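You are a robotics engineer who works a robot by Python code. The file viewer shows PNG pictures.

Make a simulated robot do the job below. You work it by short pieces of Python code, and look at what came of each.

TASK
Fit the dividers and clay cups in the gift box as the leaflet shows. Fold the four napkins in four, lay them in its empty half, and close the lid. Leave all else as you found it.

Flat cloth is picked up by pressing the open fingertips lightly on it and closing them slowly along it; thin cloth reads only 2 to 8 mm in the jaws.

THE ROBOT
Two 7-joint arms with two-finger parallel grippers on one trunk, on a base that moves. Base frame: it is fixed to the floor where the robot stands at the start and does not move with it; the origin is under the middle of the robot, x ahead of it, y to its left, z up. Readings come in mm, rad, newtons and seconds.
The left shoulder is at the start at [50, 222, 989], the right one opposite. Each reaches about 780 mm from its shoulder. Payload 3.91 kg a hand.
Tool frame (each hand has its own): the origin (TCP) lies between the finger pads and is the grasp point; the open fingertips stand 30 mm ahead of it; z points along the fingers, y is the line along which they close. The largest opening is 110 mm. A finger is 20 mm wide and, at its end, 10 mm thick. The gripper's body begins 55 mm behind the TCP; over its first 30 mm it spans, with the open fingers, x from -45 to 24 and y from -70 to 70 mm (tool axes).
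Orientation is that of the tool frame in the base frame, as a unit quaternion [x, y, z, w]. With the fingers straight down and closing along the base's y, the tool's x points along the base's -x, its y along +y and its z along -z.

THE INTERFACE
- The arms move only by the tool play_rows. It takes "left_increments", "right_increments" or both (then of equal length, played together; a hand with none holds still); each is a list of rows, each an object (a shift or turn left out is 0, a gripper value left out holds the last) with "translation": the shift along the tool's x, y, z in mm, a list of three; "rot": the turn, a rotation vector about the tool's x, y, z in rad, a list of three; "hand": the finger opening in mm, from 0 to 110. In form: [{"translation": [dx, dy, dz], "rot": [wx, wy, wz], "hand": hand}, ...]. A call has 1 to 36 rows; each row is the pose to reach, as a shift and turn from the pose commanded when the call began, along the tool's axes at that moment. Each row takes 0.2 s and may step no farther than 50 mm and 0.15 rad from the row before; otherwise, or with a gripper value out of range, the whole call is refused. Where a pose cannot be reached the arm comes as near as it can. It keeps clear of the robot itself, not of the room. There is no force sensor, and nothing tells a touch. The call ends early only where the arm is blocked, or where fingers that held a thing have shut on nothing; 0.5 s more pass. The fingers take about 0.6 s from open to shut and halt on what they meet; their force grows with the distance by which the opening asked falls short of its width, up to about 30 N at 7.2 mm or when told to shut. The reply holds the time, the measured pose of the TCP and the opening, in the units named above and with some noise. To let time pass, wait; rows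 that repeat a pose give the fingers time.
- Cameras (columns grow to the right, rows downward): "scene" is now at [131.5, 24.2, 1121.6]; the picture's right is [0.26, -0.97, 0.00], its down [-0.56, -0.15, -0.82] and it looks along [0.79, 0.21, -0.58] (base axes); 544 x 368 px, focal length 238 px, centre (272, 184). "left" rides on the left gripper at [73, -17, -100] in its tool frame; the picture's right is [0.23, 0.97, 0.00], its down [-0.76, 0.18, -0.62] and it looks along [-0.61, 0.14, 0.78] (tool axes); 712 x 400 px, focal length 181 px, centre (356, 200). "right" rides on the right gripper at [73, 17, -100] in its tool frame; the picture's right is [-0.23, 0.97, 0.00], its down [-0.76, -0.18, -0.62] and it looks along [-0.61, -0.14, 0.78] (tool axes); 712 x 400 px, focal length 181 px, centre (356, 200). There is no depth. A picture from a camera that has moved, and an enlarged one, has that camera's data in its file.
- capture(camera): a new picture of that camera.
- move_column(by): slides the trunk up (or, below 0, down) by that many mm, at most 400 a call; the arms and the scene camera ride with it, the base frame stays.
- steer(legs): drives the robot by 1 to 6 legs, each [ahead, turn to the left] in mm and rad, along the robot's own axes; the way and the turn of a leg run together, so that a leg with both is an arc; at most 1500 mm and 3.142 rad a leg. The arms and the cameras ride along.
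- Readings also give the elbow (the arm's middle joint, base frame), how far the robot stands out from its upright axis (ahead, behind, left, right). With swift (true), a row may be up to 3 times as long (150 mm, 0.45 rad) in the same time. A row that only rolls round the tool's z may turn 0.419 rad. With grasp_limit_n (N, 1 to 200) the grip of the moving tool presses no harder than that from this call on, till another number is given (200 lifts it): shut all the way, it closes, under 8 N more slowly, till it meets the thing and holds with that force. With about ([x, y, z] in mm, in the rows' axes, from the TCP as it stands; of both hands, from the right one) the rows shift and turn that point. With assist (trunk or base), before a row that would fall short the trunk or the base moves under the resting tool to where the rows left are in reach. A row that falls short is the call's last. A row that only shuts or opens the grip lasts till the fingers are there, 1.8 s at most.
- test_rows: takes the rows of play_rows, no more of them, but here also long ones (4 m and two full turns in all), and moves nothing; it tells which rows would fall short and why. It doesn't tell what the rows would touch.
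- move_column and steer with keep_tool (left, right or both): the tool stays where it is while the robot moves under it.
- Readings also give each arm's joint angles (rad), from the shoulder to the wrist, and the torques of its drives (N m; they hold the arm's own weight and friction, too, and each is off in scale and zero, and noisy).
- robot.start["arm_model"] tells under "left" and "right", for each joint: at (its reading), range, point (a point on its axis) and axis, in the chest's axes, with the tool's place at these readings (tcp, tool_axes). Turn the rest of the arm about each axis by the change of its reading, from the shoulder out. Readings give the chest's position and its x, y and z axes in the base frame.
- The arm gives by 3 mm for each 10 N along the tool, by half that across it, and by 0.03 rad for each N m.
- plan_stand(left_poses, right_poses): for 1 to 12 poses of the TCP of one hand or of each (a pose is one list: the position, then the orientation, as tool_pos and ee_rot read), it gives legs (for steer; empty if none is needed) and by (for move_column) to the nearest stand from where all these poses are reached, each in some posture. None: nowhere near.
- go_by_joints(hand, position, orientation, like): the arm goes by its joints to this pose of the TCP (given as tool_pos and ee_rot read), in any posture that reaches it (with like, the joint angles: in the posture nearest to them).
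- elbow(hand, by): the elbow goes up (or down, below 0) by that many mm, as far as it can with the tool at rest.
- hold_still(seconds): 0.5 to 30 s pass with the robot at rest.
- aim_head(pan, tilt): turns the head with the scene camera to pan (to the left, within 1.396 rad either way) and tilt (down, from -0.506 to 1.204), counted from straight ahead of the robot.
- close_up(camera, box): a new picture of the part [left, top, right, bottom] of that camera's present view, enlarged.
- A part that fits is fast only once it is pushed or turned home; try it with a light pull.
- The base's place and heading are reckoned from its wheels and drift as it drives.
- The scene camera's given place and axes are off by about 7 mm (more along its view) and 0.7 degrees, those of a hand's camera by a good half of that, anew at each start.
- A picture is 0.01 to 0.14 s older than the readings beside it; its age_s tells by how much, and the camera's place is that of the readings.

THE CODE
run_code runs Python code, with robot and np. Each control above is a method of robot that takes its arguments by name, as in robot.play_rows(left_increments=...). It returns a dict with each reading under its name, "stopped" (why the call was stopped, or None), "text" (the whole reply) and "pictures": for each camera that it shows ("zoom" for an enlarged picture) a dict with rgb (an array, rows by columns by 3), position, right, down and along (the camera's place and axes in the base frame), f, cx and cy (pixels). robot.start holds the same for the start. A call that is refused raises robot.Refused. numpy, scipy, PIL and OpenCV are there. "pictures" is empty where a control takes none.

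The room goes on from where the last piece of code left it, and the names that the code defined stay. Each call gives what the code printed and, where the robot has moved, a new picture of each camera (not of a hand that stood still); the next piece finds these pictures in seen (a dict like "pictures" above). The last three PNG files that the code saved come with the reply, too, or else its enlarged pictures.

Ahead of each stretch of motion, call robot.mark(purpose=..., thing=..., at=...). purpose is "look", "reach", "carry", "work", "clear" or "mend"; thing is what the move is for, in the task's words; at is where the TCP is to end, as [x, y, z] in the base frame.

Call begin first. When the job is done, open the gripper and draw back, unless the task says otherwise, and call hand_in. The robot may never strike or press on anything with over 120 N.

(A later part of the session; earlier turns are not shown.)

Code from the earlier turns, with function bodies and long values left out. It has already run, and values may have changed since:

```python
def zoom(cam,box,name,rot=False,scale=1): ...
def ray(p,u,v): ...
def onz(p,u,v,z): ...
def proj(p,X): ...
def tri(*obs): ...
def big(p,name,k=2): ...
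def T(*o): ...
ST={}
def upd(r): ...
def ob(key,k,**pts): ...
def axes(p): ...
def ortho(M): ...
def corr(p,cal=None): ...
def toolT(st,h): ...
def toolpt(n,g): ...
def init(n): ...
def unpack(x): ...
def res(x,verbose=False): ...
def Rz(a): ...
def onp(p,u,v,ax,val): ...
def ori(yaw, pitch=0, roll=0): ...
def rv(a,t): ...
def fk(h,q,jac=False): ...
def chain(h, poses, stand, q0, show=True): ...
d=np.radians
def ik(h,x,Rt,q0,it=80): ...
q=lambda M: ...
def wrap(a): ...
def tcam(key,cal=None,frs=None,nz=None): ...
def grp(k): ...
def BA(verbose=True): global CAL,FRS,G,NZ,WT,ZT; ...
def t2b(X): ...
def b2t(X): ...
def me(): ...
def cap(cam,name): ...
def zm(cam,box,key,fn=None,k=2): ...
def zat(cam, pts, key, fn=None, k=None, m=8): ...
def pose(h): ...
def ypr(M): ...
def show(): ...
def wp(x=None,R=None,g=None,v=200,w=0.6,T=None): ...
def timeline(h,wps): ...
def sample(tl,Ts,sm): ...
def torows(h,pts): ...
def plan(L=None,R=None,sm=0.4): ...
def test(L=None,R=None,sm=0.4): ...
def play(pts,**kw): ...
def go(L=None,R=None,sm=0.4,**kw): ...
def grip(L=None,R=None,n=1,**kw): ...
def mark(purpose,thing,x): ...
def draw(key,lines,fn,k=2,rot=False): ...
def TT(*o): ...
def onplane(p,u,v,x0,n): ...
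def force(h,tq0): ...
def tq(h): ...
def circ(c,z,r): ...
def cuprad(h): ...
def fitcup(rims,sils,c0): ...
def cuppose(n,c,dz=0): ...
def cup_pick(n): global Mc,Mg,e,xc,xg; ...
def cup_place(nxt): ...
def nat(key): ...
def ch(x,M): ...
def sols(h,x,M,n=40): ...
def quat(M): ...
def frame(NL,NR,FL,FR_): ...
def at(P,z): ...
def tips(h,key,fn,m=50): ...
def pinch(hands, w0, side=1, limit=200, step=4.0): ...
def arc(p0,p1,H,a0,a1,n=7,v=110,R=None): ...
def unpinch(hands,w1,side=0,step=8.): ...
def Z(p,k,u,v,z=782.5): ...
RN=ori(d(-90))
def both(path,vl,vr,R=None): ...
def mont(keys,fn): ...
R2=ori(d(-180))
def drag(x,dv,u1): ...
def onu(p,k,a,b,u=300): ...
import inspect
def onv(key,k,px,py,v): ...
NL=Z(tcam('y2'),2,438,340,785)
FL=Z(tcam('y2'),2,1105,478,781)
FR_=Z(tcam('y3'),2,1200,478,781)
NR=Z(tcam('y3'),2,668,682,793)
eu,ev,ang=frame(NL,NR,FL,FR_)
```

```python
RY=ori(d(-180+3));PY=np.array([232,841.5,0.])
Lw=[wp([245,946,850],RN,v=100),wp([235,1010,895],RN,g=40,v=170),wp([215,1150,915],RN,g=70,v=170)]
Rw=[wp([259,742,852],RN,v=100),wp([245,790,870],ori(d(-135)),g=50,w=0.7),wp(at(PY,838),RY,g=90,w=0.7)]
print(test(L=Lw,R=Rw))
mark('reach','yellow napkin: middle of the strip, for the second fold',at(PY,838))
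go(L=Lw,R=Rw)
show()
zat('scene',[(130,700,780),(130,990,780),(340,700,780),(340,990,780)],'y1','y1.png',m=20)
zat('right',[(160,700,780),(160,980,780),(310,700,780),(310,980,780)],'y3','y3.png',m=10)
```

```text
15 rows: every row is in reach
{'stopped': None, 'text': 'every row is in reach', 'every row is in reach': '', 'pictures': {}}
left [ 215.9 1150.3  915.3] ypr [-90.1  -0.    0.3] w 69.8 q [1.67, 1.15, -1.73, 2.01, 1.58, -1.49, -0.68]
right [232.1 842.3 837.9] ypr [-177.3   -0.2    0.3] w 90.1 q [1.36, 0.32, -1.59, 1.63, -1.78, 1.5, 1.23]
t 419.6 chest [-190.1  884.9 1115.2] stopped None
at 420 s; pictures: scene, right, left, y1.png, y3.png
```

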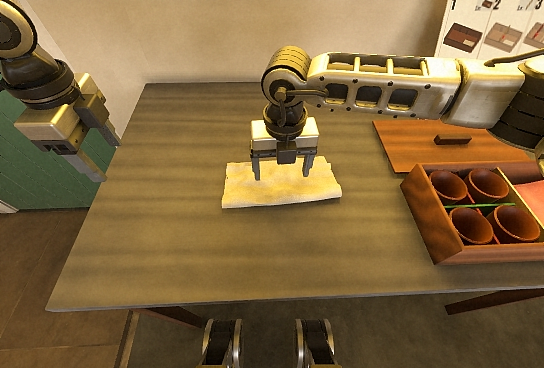

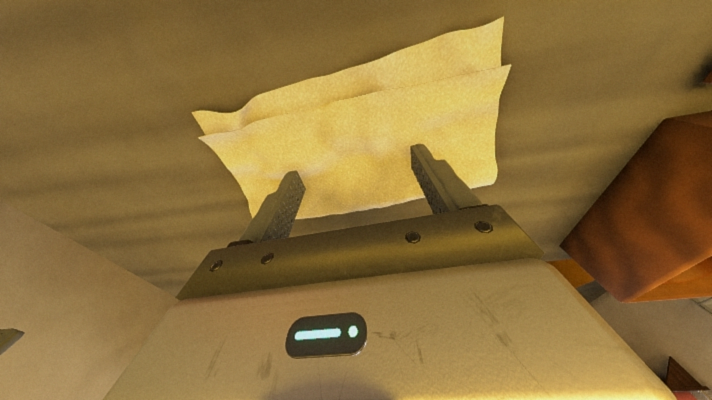

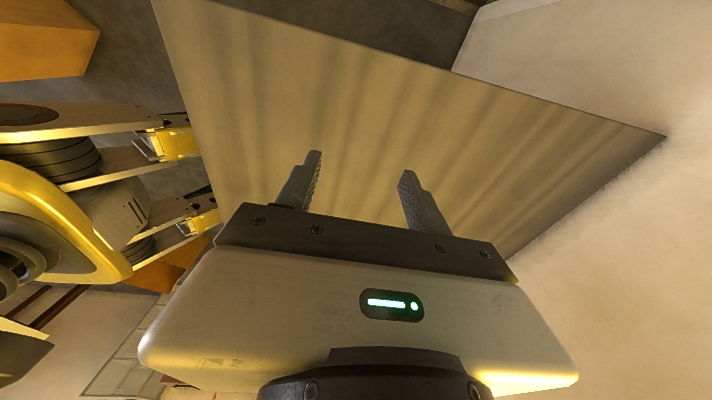

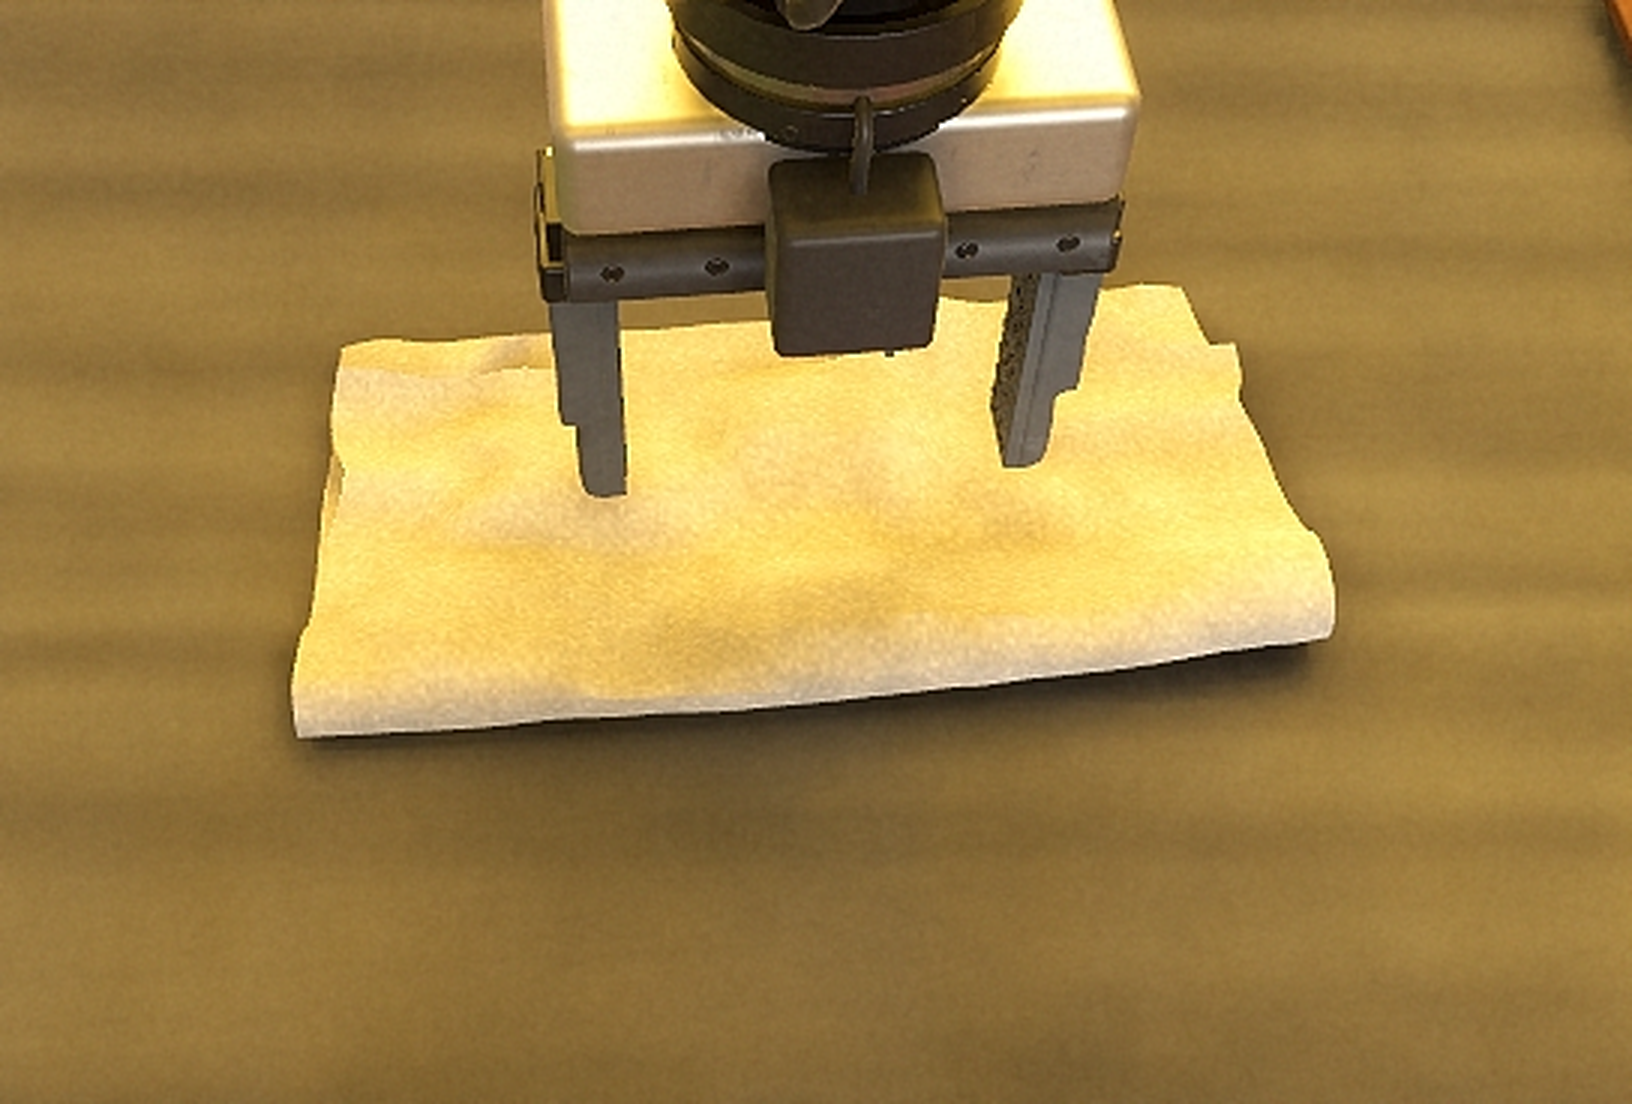

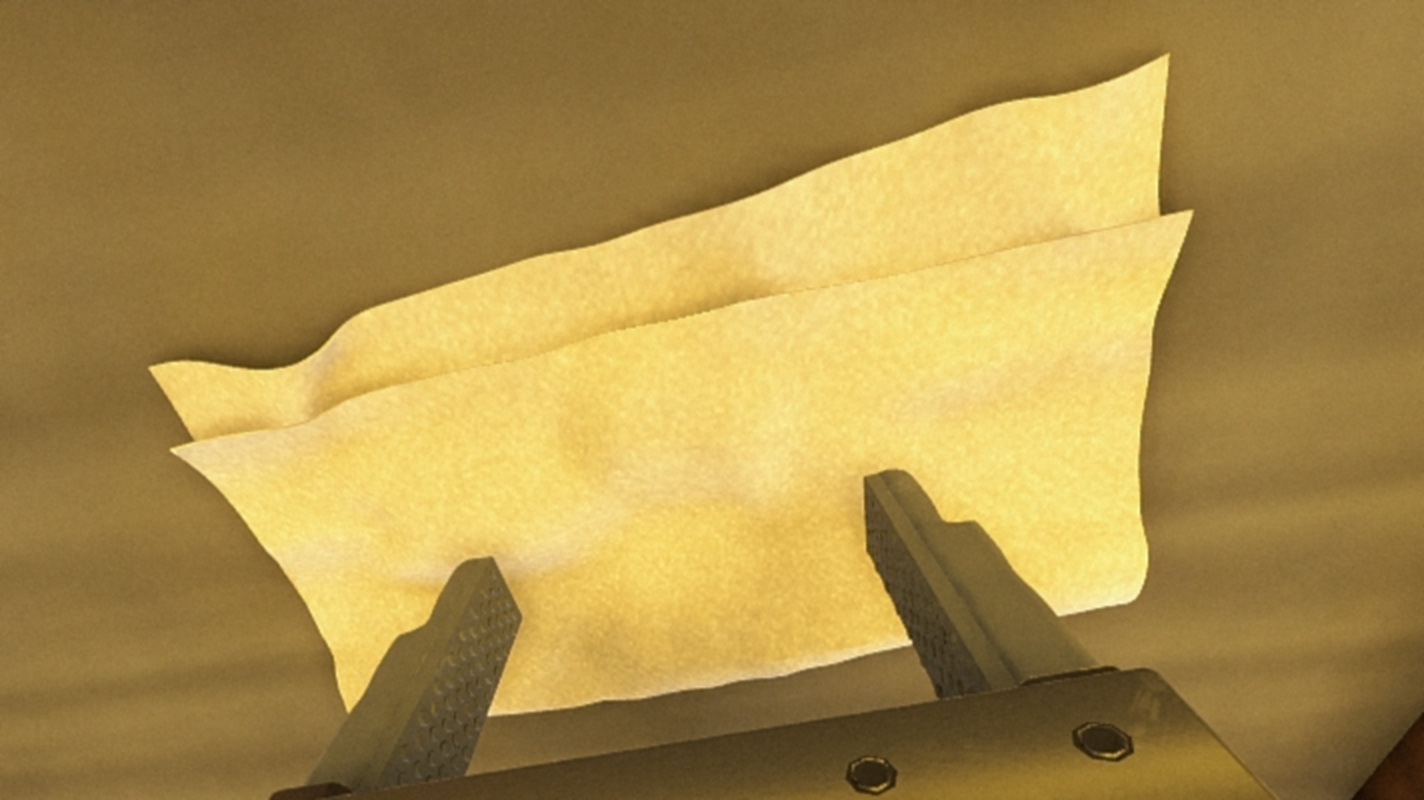

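```python
for n,p,z in [('FL',(149,367),781),('tFL',(170,448),787),('tFR',(1193,210),785),('FR',(1168,54),781),('NR',(1143,590),792),('Lside',(320,630),784),('Rside',(1142,440),784),('fold',(720,688),786),('top edge',(720,306),785),('low edge',(700,212),781)]:
    print(n,Z(tcam('y3'),2,*p,z))
for p in [(298,737),(1333,630),(322,520),(1275,490)]: print(Z(tcam('y1'),3,*p,783))
```

```text
FL [290.9 964.9 781. ]
tFL [273.5 968.4 787. ]
tFR [278.7 725.8 785. ]
FR [304.5 735.9 781. ]
NR [186.3 714.2 792. ]
Lside [212.1 965.5 784. ]
Rside [229.2 721.7 784. ]
fold [165.5 841.9 786. ]
top edge [279.2 825.4 785. ]
low edge [296.7 826.9 781. ]
[170.5 965.  783. ]
[190.3 715.8 783. ]
[232.6 963.5 783. ]
[232.8 721.6 783. ]
at 420 s; pictures: none, as the robot has not moved
```

```python
RY=ori(d(-180+4));PY=np.array([232.5,842.5,0.])
mark('reach','yellow napkin: pinch the middle of the strip',at(PY,808))
t0=tq('right')
go(R=[wp(at(PY,816),RY,v=70),wp(at(PY,808),RY,v=25)])
print(force('right',t0));show()
pinch(['right'],90,side=0,step=5)
mark('work','yellow napkin: second fold, lifted by its middle',at(PY,860))
go(R=[wp(at(PY,862),RY,v=70)])
show()
zat('scene',[(130,700,780),(130,990,780),(340,700,780),(340,990,780)],'y1','y1.png',m=20)
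zat('right',[(160,720,780),(160,960,780),(310,720,780),(310,960,780),(290,840,850)],'y3','y3.png',m=10)
```

```text
right off by [ 0.2 -0.2  3.6] 0.2 deg
[  1.6   3.7 -11. ]
left [ 215.2 1149.9  915.6] ypr [-90.1  -0.    0.3] w 69.8 q [1.67, 1.15, -1.73, 2.01, 1.58, -1.49, -0.67]
right [232.7 842.3 811.6] ypr [-175.8    0.    -0.1] w 89.7 q [1.31, 0.31, -1.62, 1.59, -1.82, 1.45, 1.18]
t 421.0 chest [-190.7  885.  1115.4] stopped None
width 69.8 2.3 None
right off by [-0.1 -0.5 -3.5] 0.5 deg
left [ 215.6 1150.1  915.4] ypr [-90.1  -0.    0.3] w 69.8 q [1.67, 1.15, -1.73, 2.01, 1.58, -1.49, -0.67]
right [232.4 842.  858.5] ypr [-175.9    0.5    0.1] w 2.3 q [1.39, 0.32, -1.56, 1.64, -1.74, 1.54, 1.2]
t 430.3 chest [-190.1  885.  1115.2] stopped None
at 430 s; pictures: scene, right, y1.png, y3.png
```

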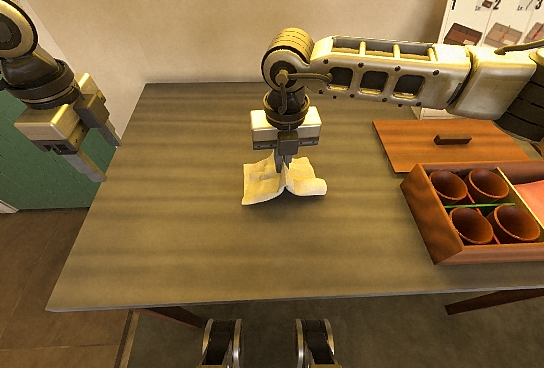

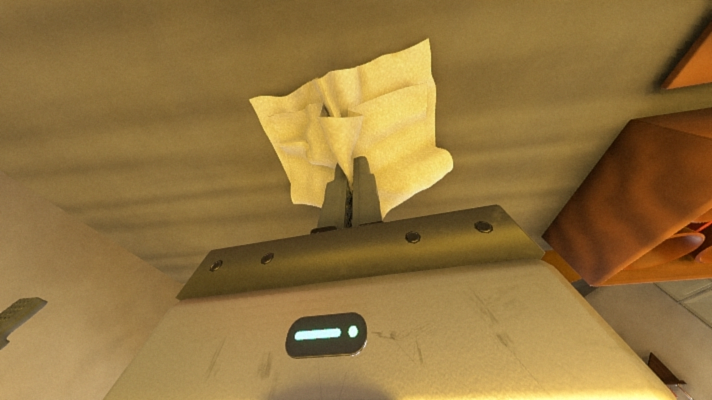

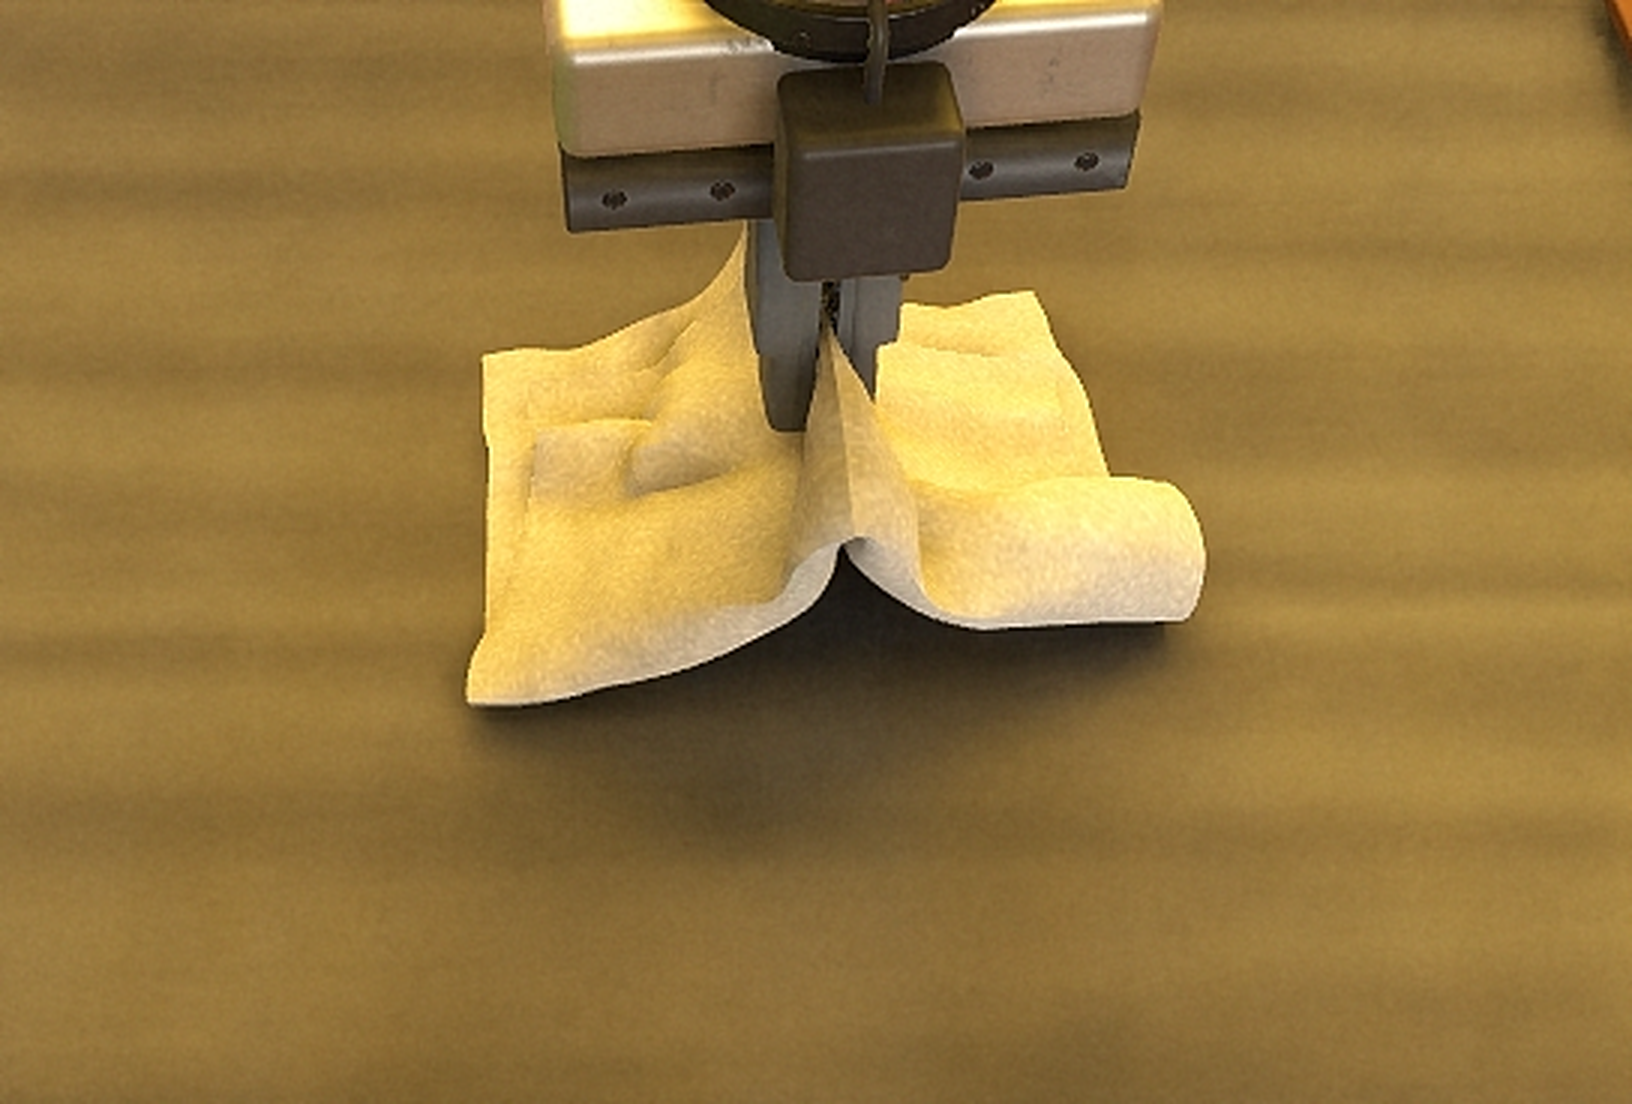

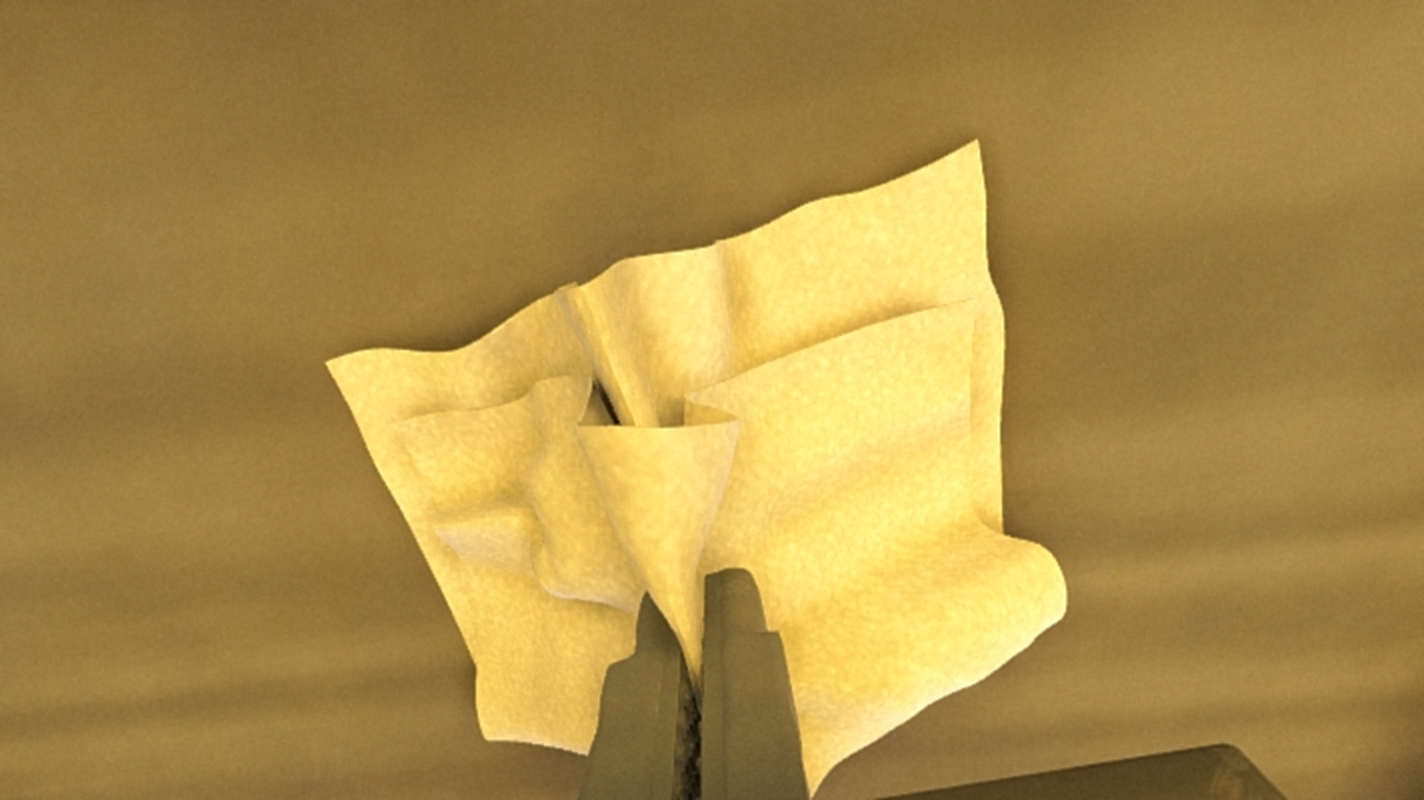

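```python
for n,p,z in [('FL',(326,361),781),('tFL',(392,425),783),('tFR',(975,300),783),('FR',(977,140),781),('Lside',(470,650),781),('Rside',(1002,500),781),('ridge end',(572,286),790)]:
    print(n,Z(tcam('y3'),2,*p,z))
zat('right',[(235,815,780),(235,870,780),(300,815,780),(300,870,780),(245,842,845)],'y4','y4.png',m=4)
zat('scene',[(160,800,780),(160,885,780),(250,800,860),(250,885,860)],'y5','y5.png',m=4)
```

```text
FL [286.9 926.5 781. ]
tFL [271.4 916.6 783. ]
tFR [275.8 775.2 783. ]
FR [303.3 776.7 781. ]
Lside [204.4 923.9 781. ]
Rside [227.4 763.2 781. ]
ridge end [292.8 862.5 790. ]
at 430 s; pictures: y4.png, y5.png
```

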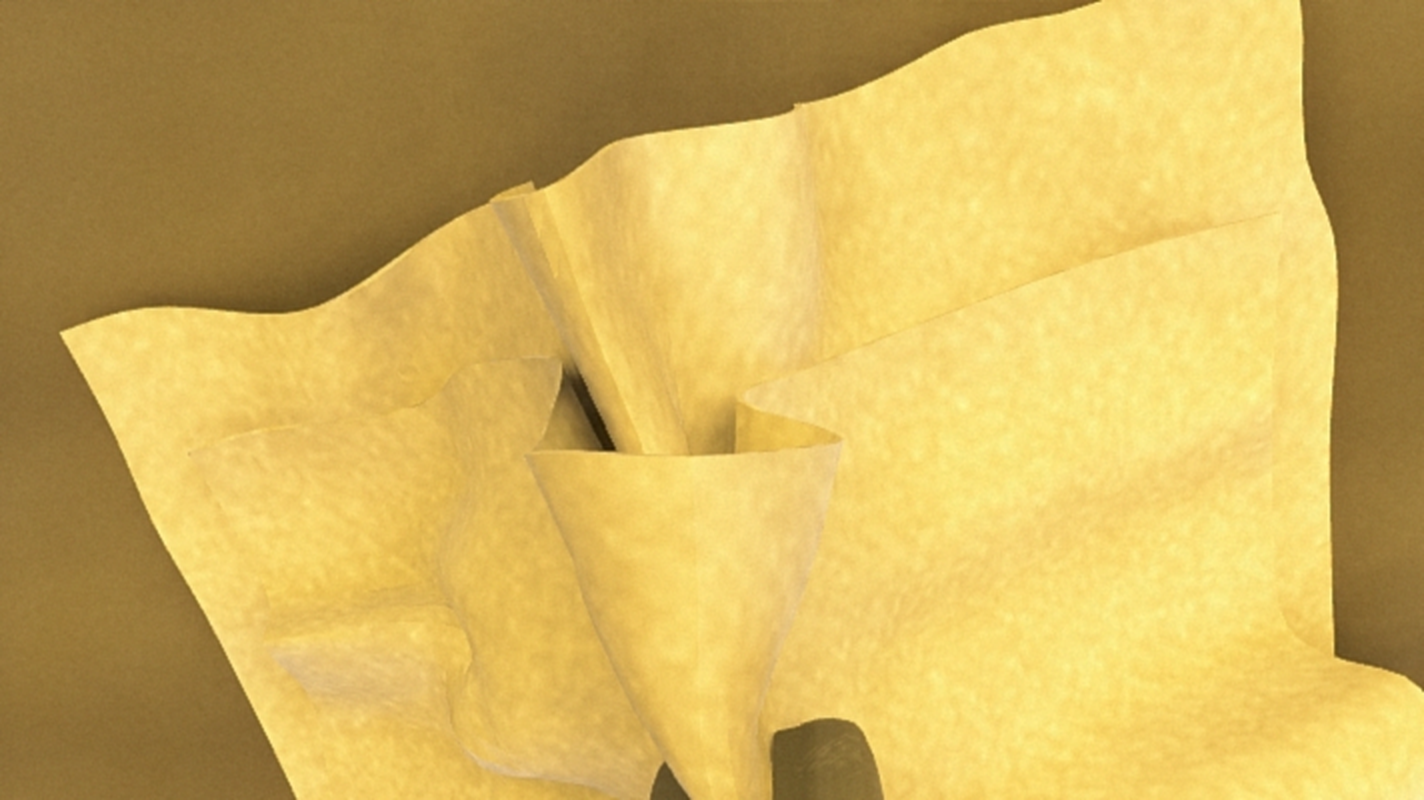

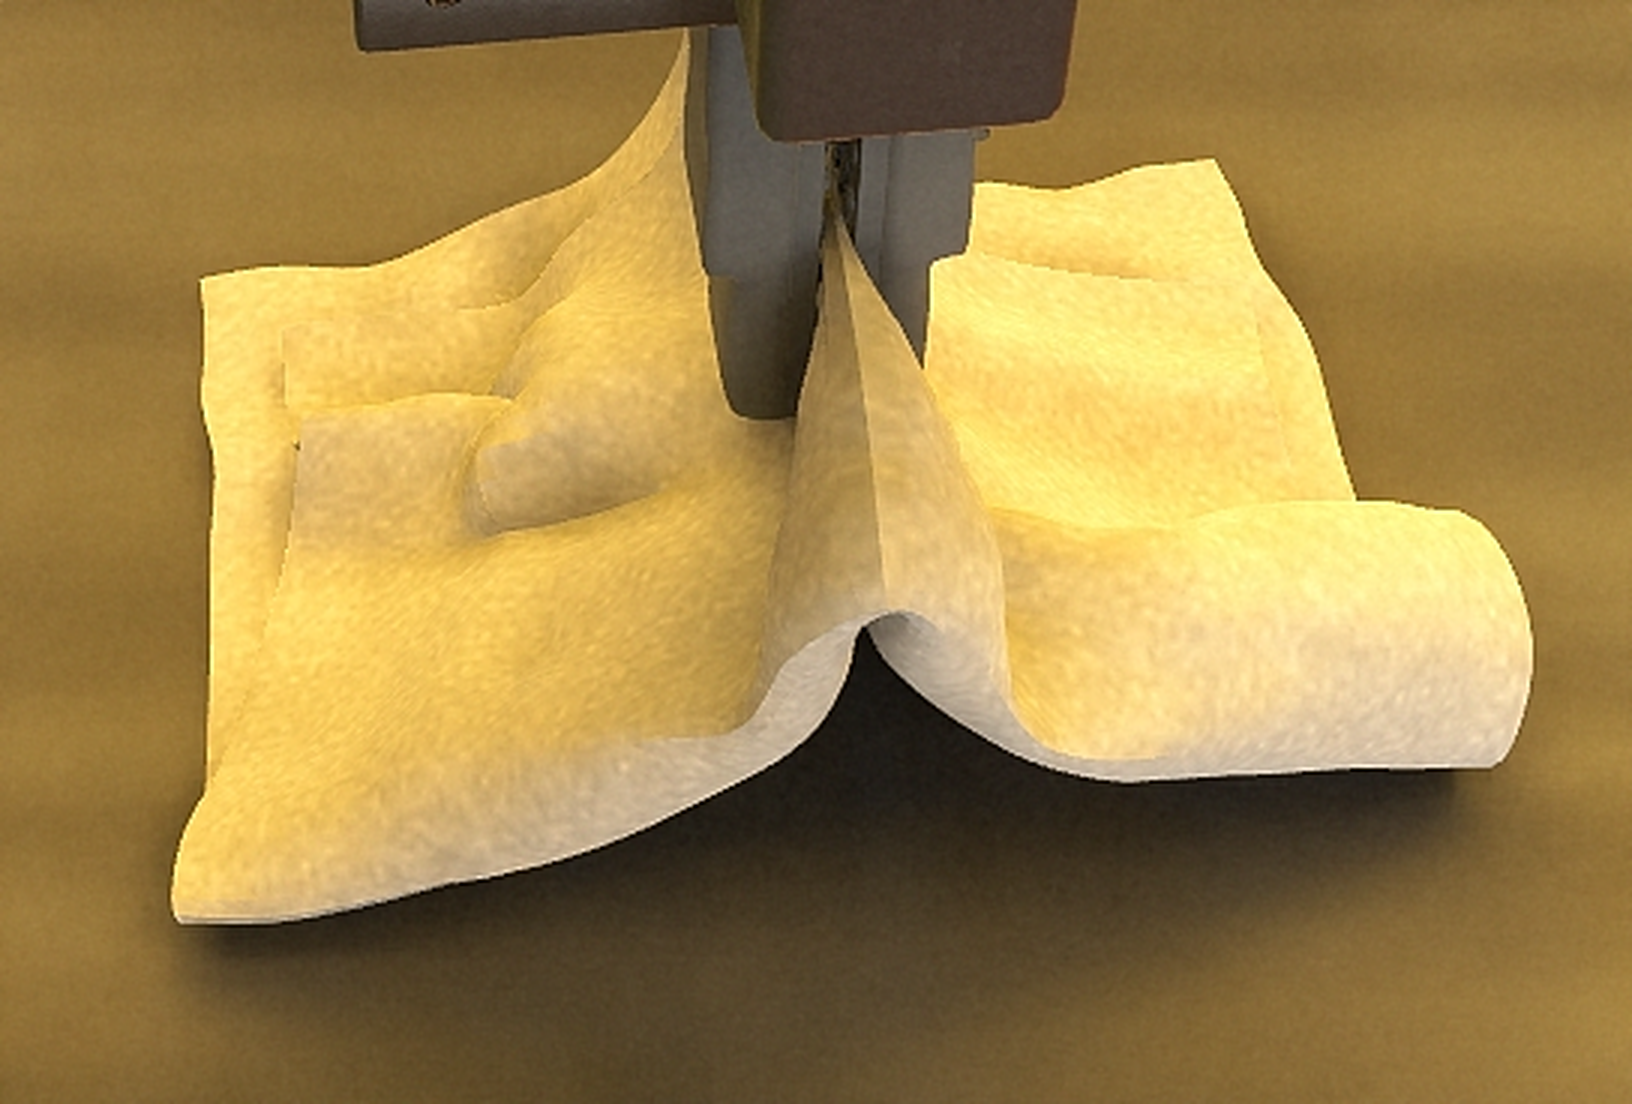

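```python
go(R=[wp(at(PY,888),RY,v=60)])
show()
zat('scene',[(160,750,780),(160,935,780),(310,750,860),(310,935,860)],'y1','y1.png',m=8)
zat('right',[(160,720,780),(160,960,780),(310,720,780),(310,960,780),(290,840,870)],'y3','y3.png',m=10)
```

```text
left [ 215.6 1150.1  915.3] ypr [-90.1  -0.    0.3] w 69.8 q [1.67, 1.15, -1.73, 2.01, 1.58, -1.49, -0.67]
right [232.5 842.9 887.7] ypr [-175.8   -0.     0.2] w 2.3 q [1.44, 0.32, -1.53, 1.66, -1.7, 1.58, 1.22]
t 431.9 chest [-190.1  885.  1115.2] stopped None
at 432 s; pictures: scene, right, y1.png, y3.png
```

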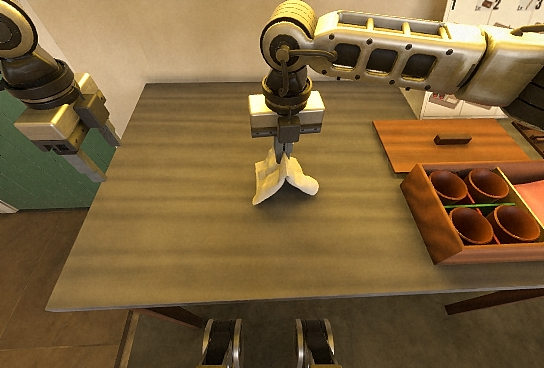

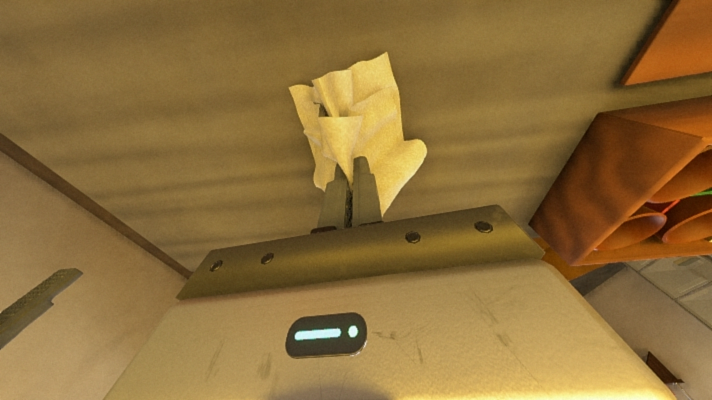

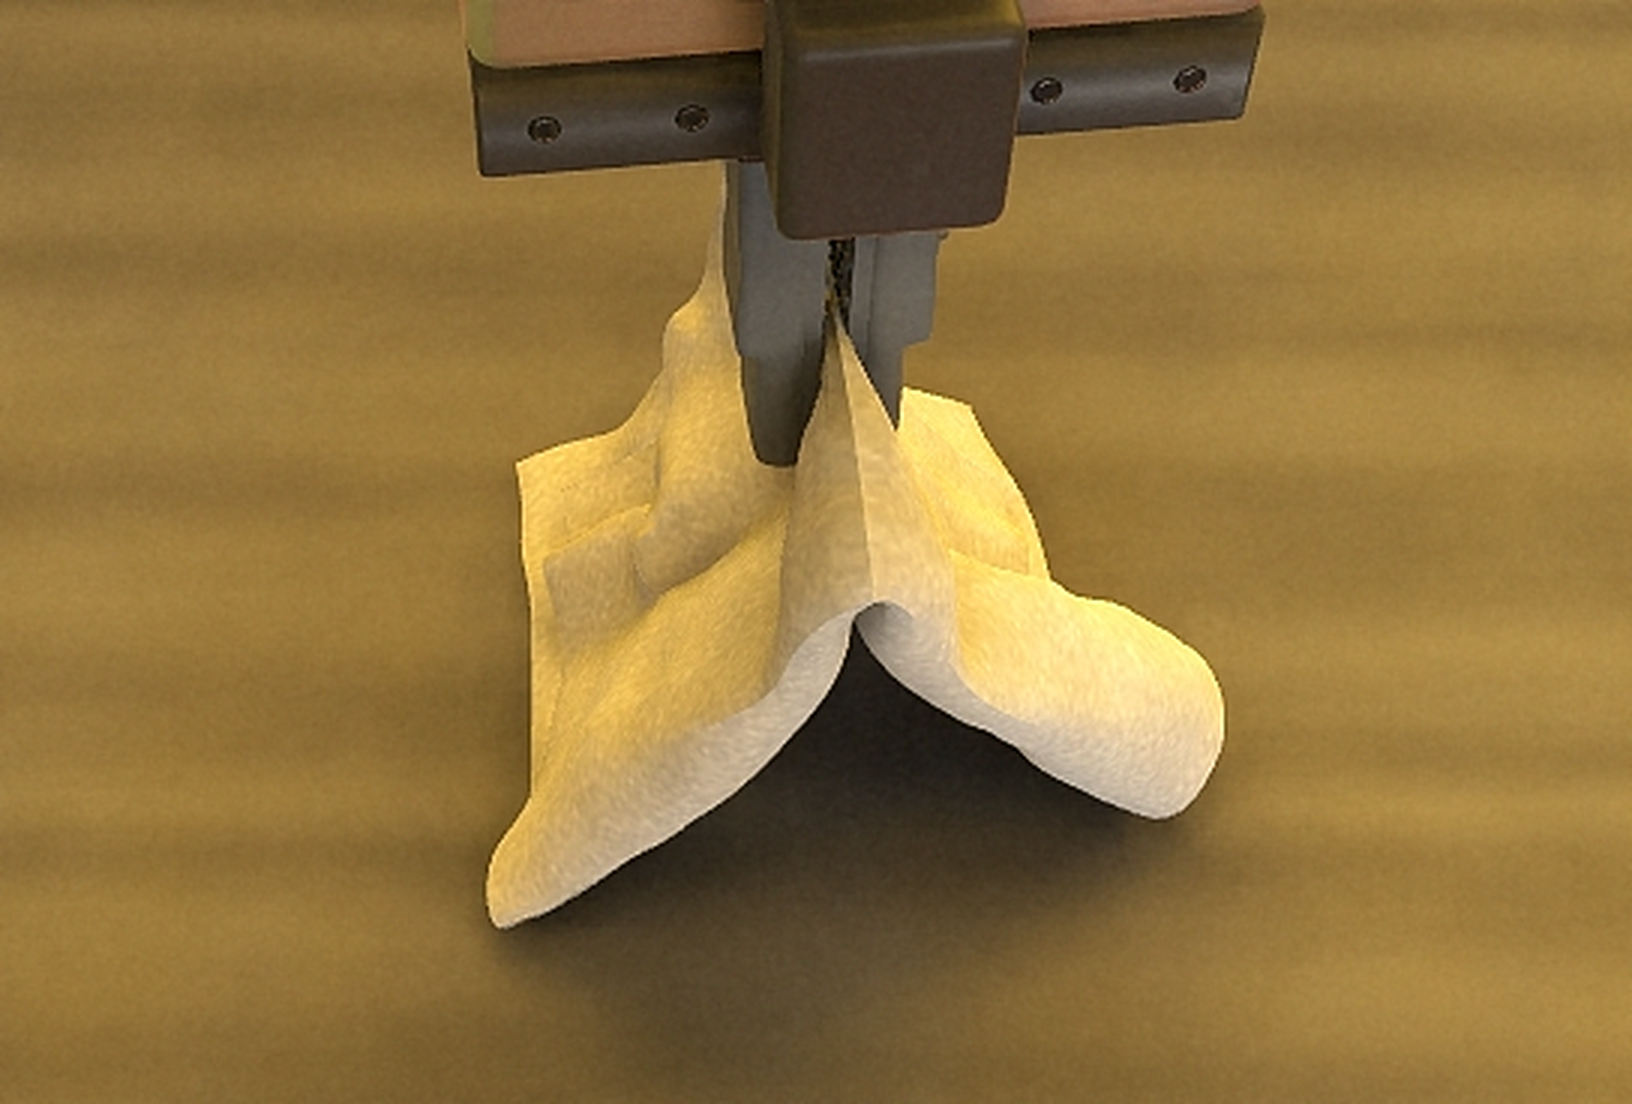

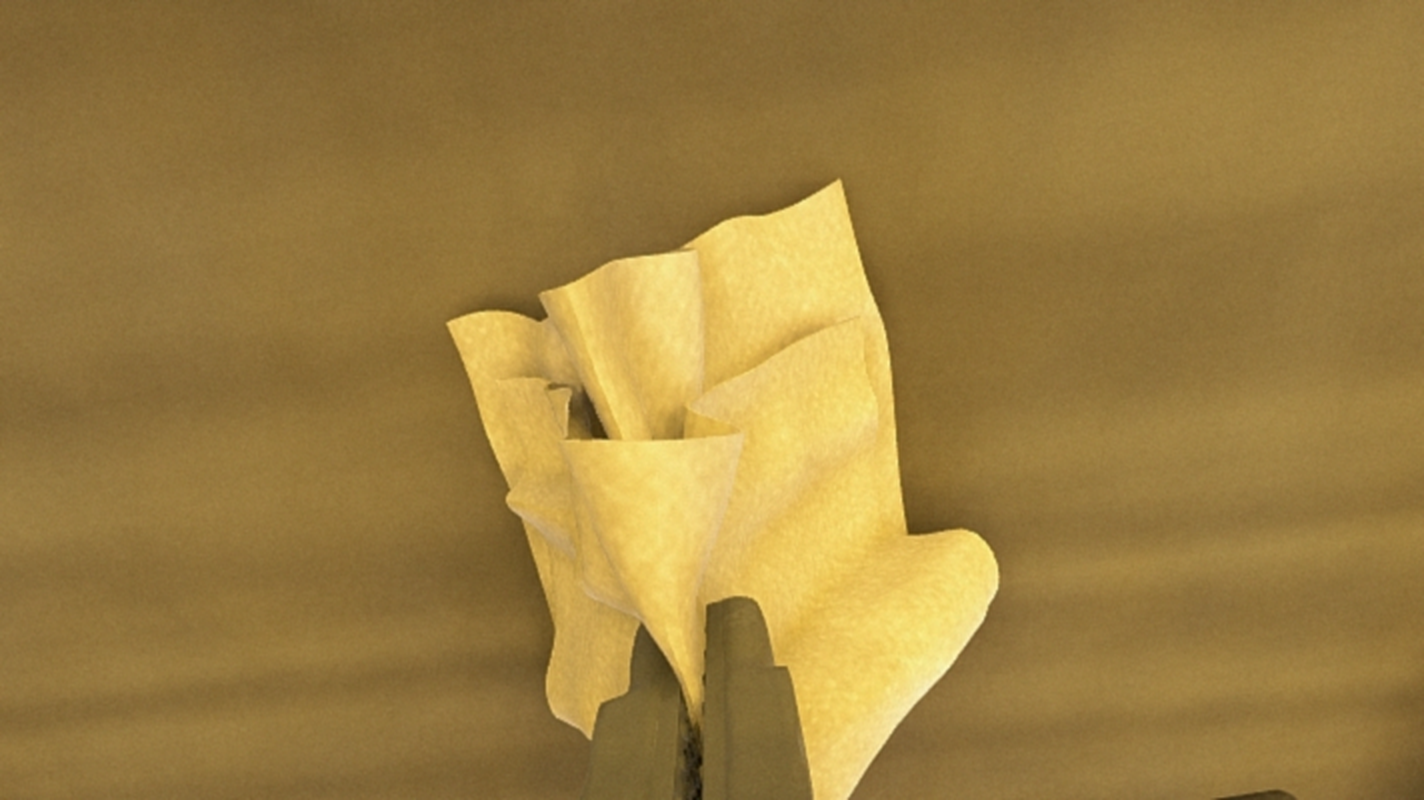

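```python
print([k for k in ST.keys()])
print(ST.get('head'),{k:v for k,v in ST.items() if 'head' in k or 'pan' in k or 'tilt' in k})
Rw=[wp([228,835,975],RY,v=130),wp([170,680,1003],ori(d(-150)),v=190),wp([100,500,1003],ori(d(-115)),v=190),wp([40,385,998],RN,v=170),wp([12,332,975],RN,v=120),wp([4,329,935],RN,v=90)]
print(test(R=Rw))
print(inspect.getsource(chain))
print(chain('right',[(str(i),w['x'],w['R']) for i,w in enumerate(Rw)]+[('a',np.array([81,329,893.]),RN),('b',np.array([150,329,846.]),RN)],(-190,885,d(-2.5),1116),ST['right_joint angles']))
```

```text
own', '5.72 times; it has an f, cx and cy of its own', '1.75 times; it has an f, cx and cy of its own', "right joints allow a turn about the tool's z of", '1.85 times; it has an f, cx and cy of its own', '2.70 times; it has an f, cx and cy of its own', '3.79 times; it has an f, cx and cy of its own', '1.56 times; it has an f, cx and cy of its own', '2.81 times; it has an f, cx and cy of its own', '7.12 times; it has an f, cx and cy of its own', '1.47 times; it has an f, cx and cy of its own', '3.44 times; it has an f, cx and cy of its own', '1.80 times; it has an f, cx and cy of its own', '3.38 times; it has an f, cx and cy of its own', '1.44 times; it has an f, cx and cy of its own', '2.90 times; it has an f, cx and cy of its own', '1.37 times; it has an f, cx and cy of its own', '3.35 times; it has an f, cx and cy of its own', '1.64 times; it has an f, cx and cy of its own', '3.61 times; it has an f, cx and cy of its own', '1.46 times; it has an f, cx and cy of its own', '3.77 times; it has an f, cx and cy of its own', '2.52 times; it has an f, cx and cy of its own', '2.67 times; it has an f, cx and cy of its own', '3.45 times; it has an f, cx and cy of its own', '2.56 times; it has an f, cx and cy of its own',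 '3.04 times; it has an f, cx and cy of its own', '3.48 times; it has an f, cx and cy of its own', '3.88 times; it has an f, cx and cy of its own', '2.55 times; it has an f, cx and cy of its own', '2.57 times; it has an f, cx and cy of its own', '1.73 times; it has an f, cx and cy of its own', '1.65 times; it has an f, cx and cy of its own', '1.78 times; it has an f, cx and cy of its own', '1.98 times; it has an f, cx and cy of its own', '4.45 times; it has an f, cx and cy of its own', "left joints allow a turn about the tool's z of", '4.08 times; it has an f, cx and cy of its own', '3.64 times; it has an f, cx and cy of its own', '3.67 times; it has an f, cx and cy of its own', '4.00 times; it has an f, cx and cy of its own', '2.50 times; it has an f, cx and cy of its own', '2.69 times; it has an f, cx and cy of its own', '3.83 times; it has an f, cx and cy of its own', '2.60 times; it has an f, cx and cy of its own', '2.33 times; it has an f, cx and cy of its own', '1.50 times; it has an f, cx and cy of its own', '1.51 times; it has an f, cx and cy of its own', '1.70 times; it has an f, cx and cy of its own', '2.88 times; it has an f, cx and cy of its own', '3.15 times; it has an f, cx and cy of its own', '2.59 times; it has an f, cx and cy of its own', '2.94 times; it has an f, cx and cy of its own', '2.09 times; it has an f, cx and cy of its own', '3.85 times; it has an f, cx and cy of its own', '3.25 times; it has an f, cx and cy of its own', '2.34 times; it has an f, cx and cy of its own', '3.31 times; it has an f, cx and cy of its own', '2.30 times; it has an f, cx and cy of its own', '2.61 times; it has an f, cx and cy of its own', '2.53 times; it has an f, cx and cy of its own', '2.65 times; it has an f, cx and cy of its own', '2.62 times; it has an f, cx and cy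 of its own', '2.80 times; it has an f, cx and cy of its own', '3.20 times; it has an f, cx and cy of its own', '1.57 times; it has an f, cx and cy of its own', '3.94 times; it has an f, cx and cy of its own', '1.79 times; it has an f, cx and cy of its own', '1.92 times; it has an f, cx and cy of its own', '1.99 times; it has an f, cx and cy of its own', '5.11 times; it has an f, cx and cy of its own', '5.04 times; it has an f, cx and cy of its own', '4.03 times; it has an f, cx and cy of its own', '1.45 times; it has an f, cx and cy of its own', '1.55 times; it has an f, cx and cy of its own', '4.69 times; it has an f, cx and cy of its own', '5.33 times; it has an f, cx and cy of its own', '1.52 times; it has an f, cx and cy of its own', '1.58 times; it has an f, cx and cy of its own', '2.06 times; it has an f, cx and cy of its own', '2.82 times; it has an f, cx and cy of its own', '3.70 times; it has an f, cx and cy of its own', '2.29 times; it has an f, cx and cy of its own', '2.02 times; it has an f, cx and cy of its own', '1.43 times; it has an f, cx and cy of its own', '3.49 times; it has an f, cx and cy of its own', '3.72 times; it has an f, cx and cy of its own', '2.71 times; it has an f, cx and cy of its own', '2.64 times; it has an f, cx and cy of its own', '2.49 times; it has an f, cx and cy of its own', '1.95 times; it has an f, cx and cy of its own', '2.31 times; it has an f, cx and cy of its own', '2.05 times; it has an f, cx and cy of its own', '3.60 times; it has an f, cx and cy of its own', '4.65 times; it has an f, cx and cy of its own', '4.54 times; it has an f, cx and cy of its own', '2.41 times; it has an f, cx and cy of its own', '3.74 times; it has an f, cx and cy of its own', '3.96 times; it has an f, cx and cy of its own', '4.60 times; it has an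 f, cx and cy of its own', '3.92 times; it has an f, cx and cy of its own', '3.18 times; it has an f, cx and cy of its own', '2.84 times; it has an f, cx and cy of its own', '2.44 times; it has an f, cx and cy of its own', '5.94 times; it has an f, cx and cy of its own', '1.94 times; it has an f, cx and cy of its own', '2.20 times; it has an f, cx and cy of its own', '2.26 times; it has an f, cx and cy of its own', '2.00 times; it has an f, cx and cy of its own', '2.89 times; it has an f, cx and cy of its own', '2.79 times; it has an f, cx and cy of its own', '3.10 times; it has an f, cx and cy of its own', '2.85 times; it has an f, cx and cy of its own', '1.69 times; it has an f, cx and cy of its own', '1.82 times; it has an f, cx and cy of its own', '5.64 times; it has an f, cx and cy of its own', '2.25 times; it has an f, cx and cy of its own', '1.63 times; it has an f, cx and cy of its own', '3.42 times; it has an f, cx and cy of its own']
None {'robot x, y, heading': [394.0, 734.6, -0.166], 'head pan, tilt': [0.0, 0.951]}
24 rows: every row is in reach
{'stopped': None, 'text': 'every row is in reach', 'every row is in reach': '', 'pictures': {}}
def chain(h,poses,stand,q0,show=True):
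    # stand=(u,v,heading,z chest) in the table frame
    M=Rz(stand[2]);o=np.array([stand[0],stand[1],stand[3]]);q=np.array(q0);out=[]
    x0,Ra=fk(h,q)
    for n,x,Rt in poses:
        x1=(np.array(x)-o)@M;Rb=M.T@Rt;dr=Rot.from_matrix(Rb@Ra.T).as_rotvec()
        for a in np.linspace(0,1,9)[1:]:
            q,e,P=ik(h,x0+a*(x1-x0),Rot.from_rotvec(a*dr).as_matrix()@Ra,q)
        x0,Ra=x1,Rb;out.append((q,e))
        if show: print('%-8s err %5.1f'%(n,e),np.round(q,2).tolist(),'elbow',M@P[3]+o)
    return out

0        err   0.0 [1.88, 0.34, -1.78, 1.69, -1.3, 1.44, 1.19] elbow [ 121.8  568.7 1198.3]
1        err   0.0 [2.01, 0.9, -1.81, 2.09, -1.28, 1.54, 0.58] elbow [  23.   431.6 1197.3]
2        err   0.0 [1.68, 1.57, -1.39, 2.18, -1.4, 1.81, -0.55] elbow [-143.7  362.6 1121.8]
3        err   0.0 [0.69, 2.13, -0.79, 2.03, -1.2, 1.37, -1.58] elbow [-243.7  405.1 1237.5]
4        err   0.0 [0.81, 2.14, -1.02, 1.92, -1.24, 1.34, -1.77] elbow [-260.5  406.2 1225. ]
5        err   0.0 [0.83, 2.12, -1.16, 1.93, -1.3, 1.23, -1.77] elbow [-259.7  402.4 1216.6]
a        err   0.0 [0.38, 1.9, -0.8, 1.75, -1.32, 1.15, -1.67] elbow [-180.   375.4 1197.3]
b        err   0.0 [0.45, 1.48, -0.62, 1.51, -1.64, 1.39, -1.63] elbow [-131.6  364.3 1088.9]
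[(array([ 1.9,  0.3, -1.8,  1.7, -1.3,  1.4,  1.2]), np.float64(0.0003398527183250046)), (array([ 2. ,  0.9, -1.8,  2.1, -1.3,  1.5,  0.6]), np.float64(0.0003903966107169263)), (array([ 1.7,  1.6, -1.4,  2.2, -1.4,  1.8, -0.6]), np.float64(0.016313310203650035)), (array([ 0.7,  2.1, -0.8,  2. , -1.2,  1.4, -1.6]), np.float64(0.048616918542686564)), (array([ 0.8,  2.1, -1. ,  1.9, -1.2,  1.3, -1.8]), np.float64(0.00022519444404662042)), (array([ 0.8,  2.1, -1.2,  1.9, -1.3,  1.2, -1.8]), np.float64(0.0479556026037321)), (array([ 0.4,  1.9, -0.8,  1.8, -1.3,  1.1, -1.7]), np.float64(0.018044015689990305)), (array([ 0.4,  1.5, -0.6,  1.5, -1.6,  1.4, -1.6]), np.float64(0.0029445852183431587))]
at 432 s; pictures: scene
```

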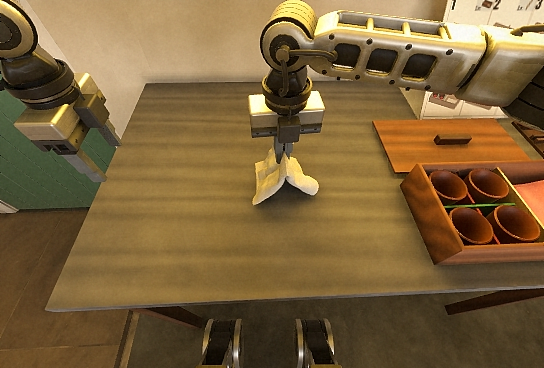

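```python
mark('carry','yellow napkin, folded in four, to the empty half of the box',[150,329,846])
Rw=[wp([228,835,975],RY,v=130),wp([175,680,1003],ori(d(-150)),v=190),wp([110,500,1003],ori(d(-115)),v=190),wp([45,385,1000],RN,v=170),wp([12,331,978],RN,v=110)]
go(R=Rw)
upd(robot.aim_head(pan=-0.8,tilt=0.8))
show()
zat('scene',[(-20,240,780),(-20,430,780),(215,240,860),(215,430,860),(12,331,980)],'y1','y1.png',m=8)
zat('right',[(-40,250,800),(-40,420,800),(215,250,820),(215,420,820),(12,380,950)],'y3','y3.png',m=10)
```

```text
right off by [-2.9  0.2 -3.1] 0.4 deg
left [ 215.6 1150.   915.3] ypr [-90.1  -0.    0.3] w 69.8 q [1.67, 1.15, -1.73, 2.01, 1.57, -1.49, -0.67]
right [  9.2 331.5 975. ] ypr [-90.4  -0.2  -0. ] w 2.3 q [1.49, 2.02, -1.36, 1.92, -1.49, 1.69, -1.7]
t 438.2 chest [-190.1  885.  1117.2] stopped None
at 438 s; pictures: scene, right, y1.png, y3.png
```

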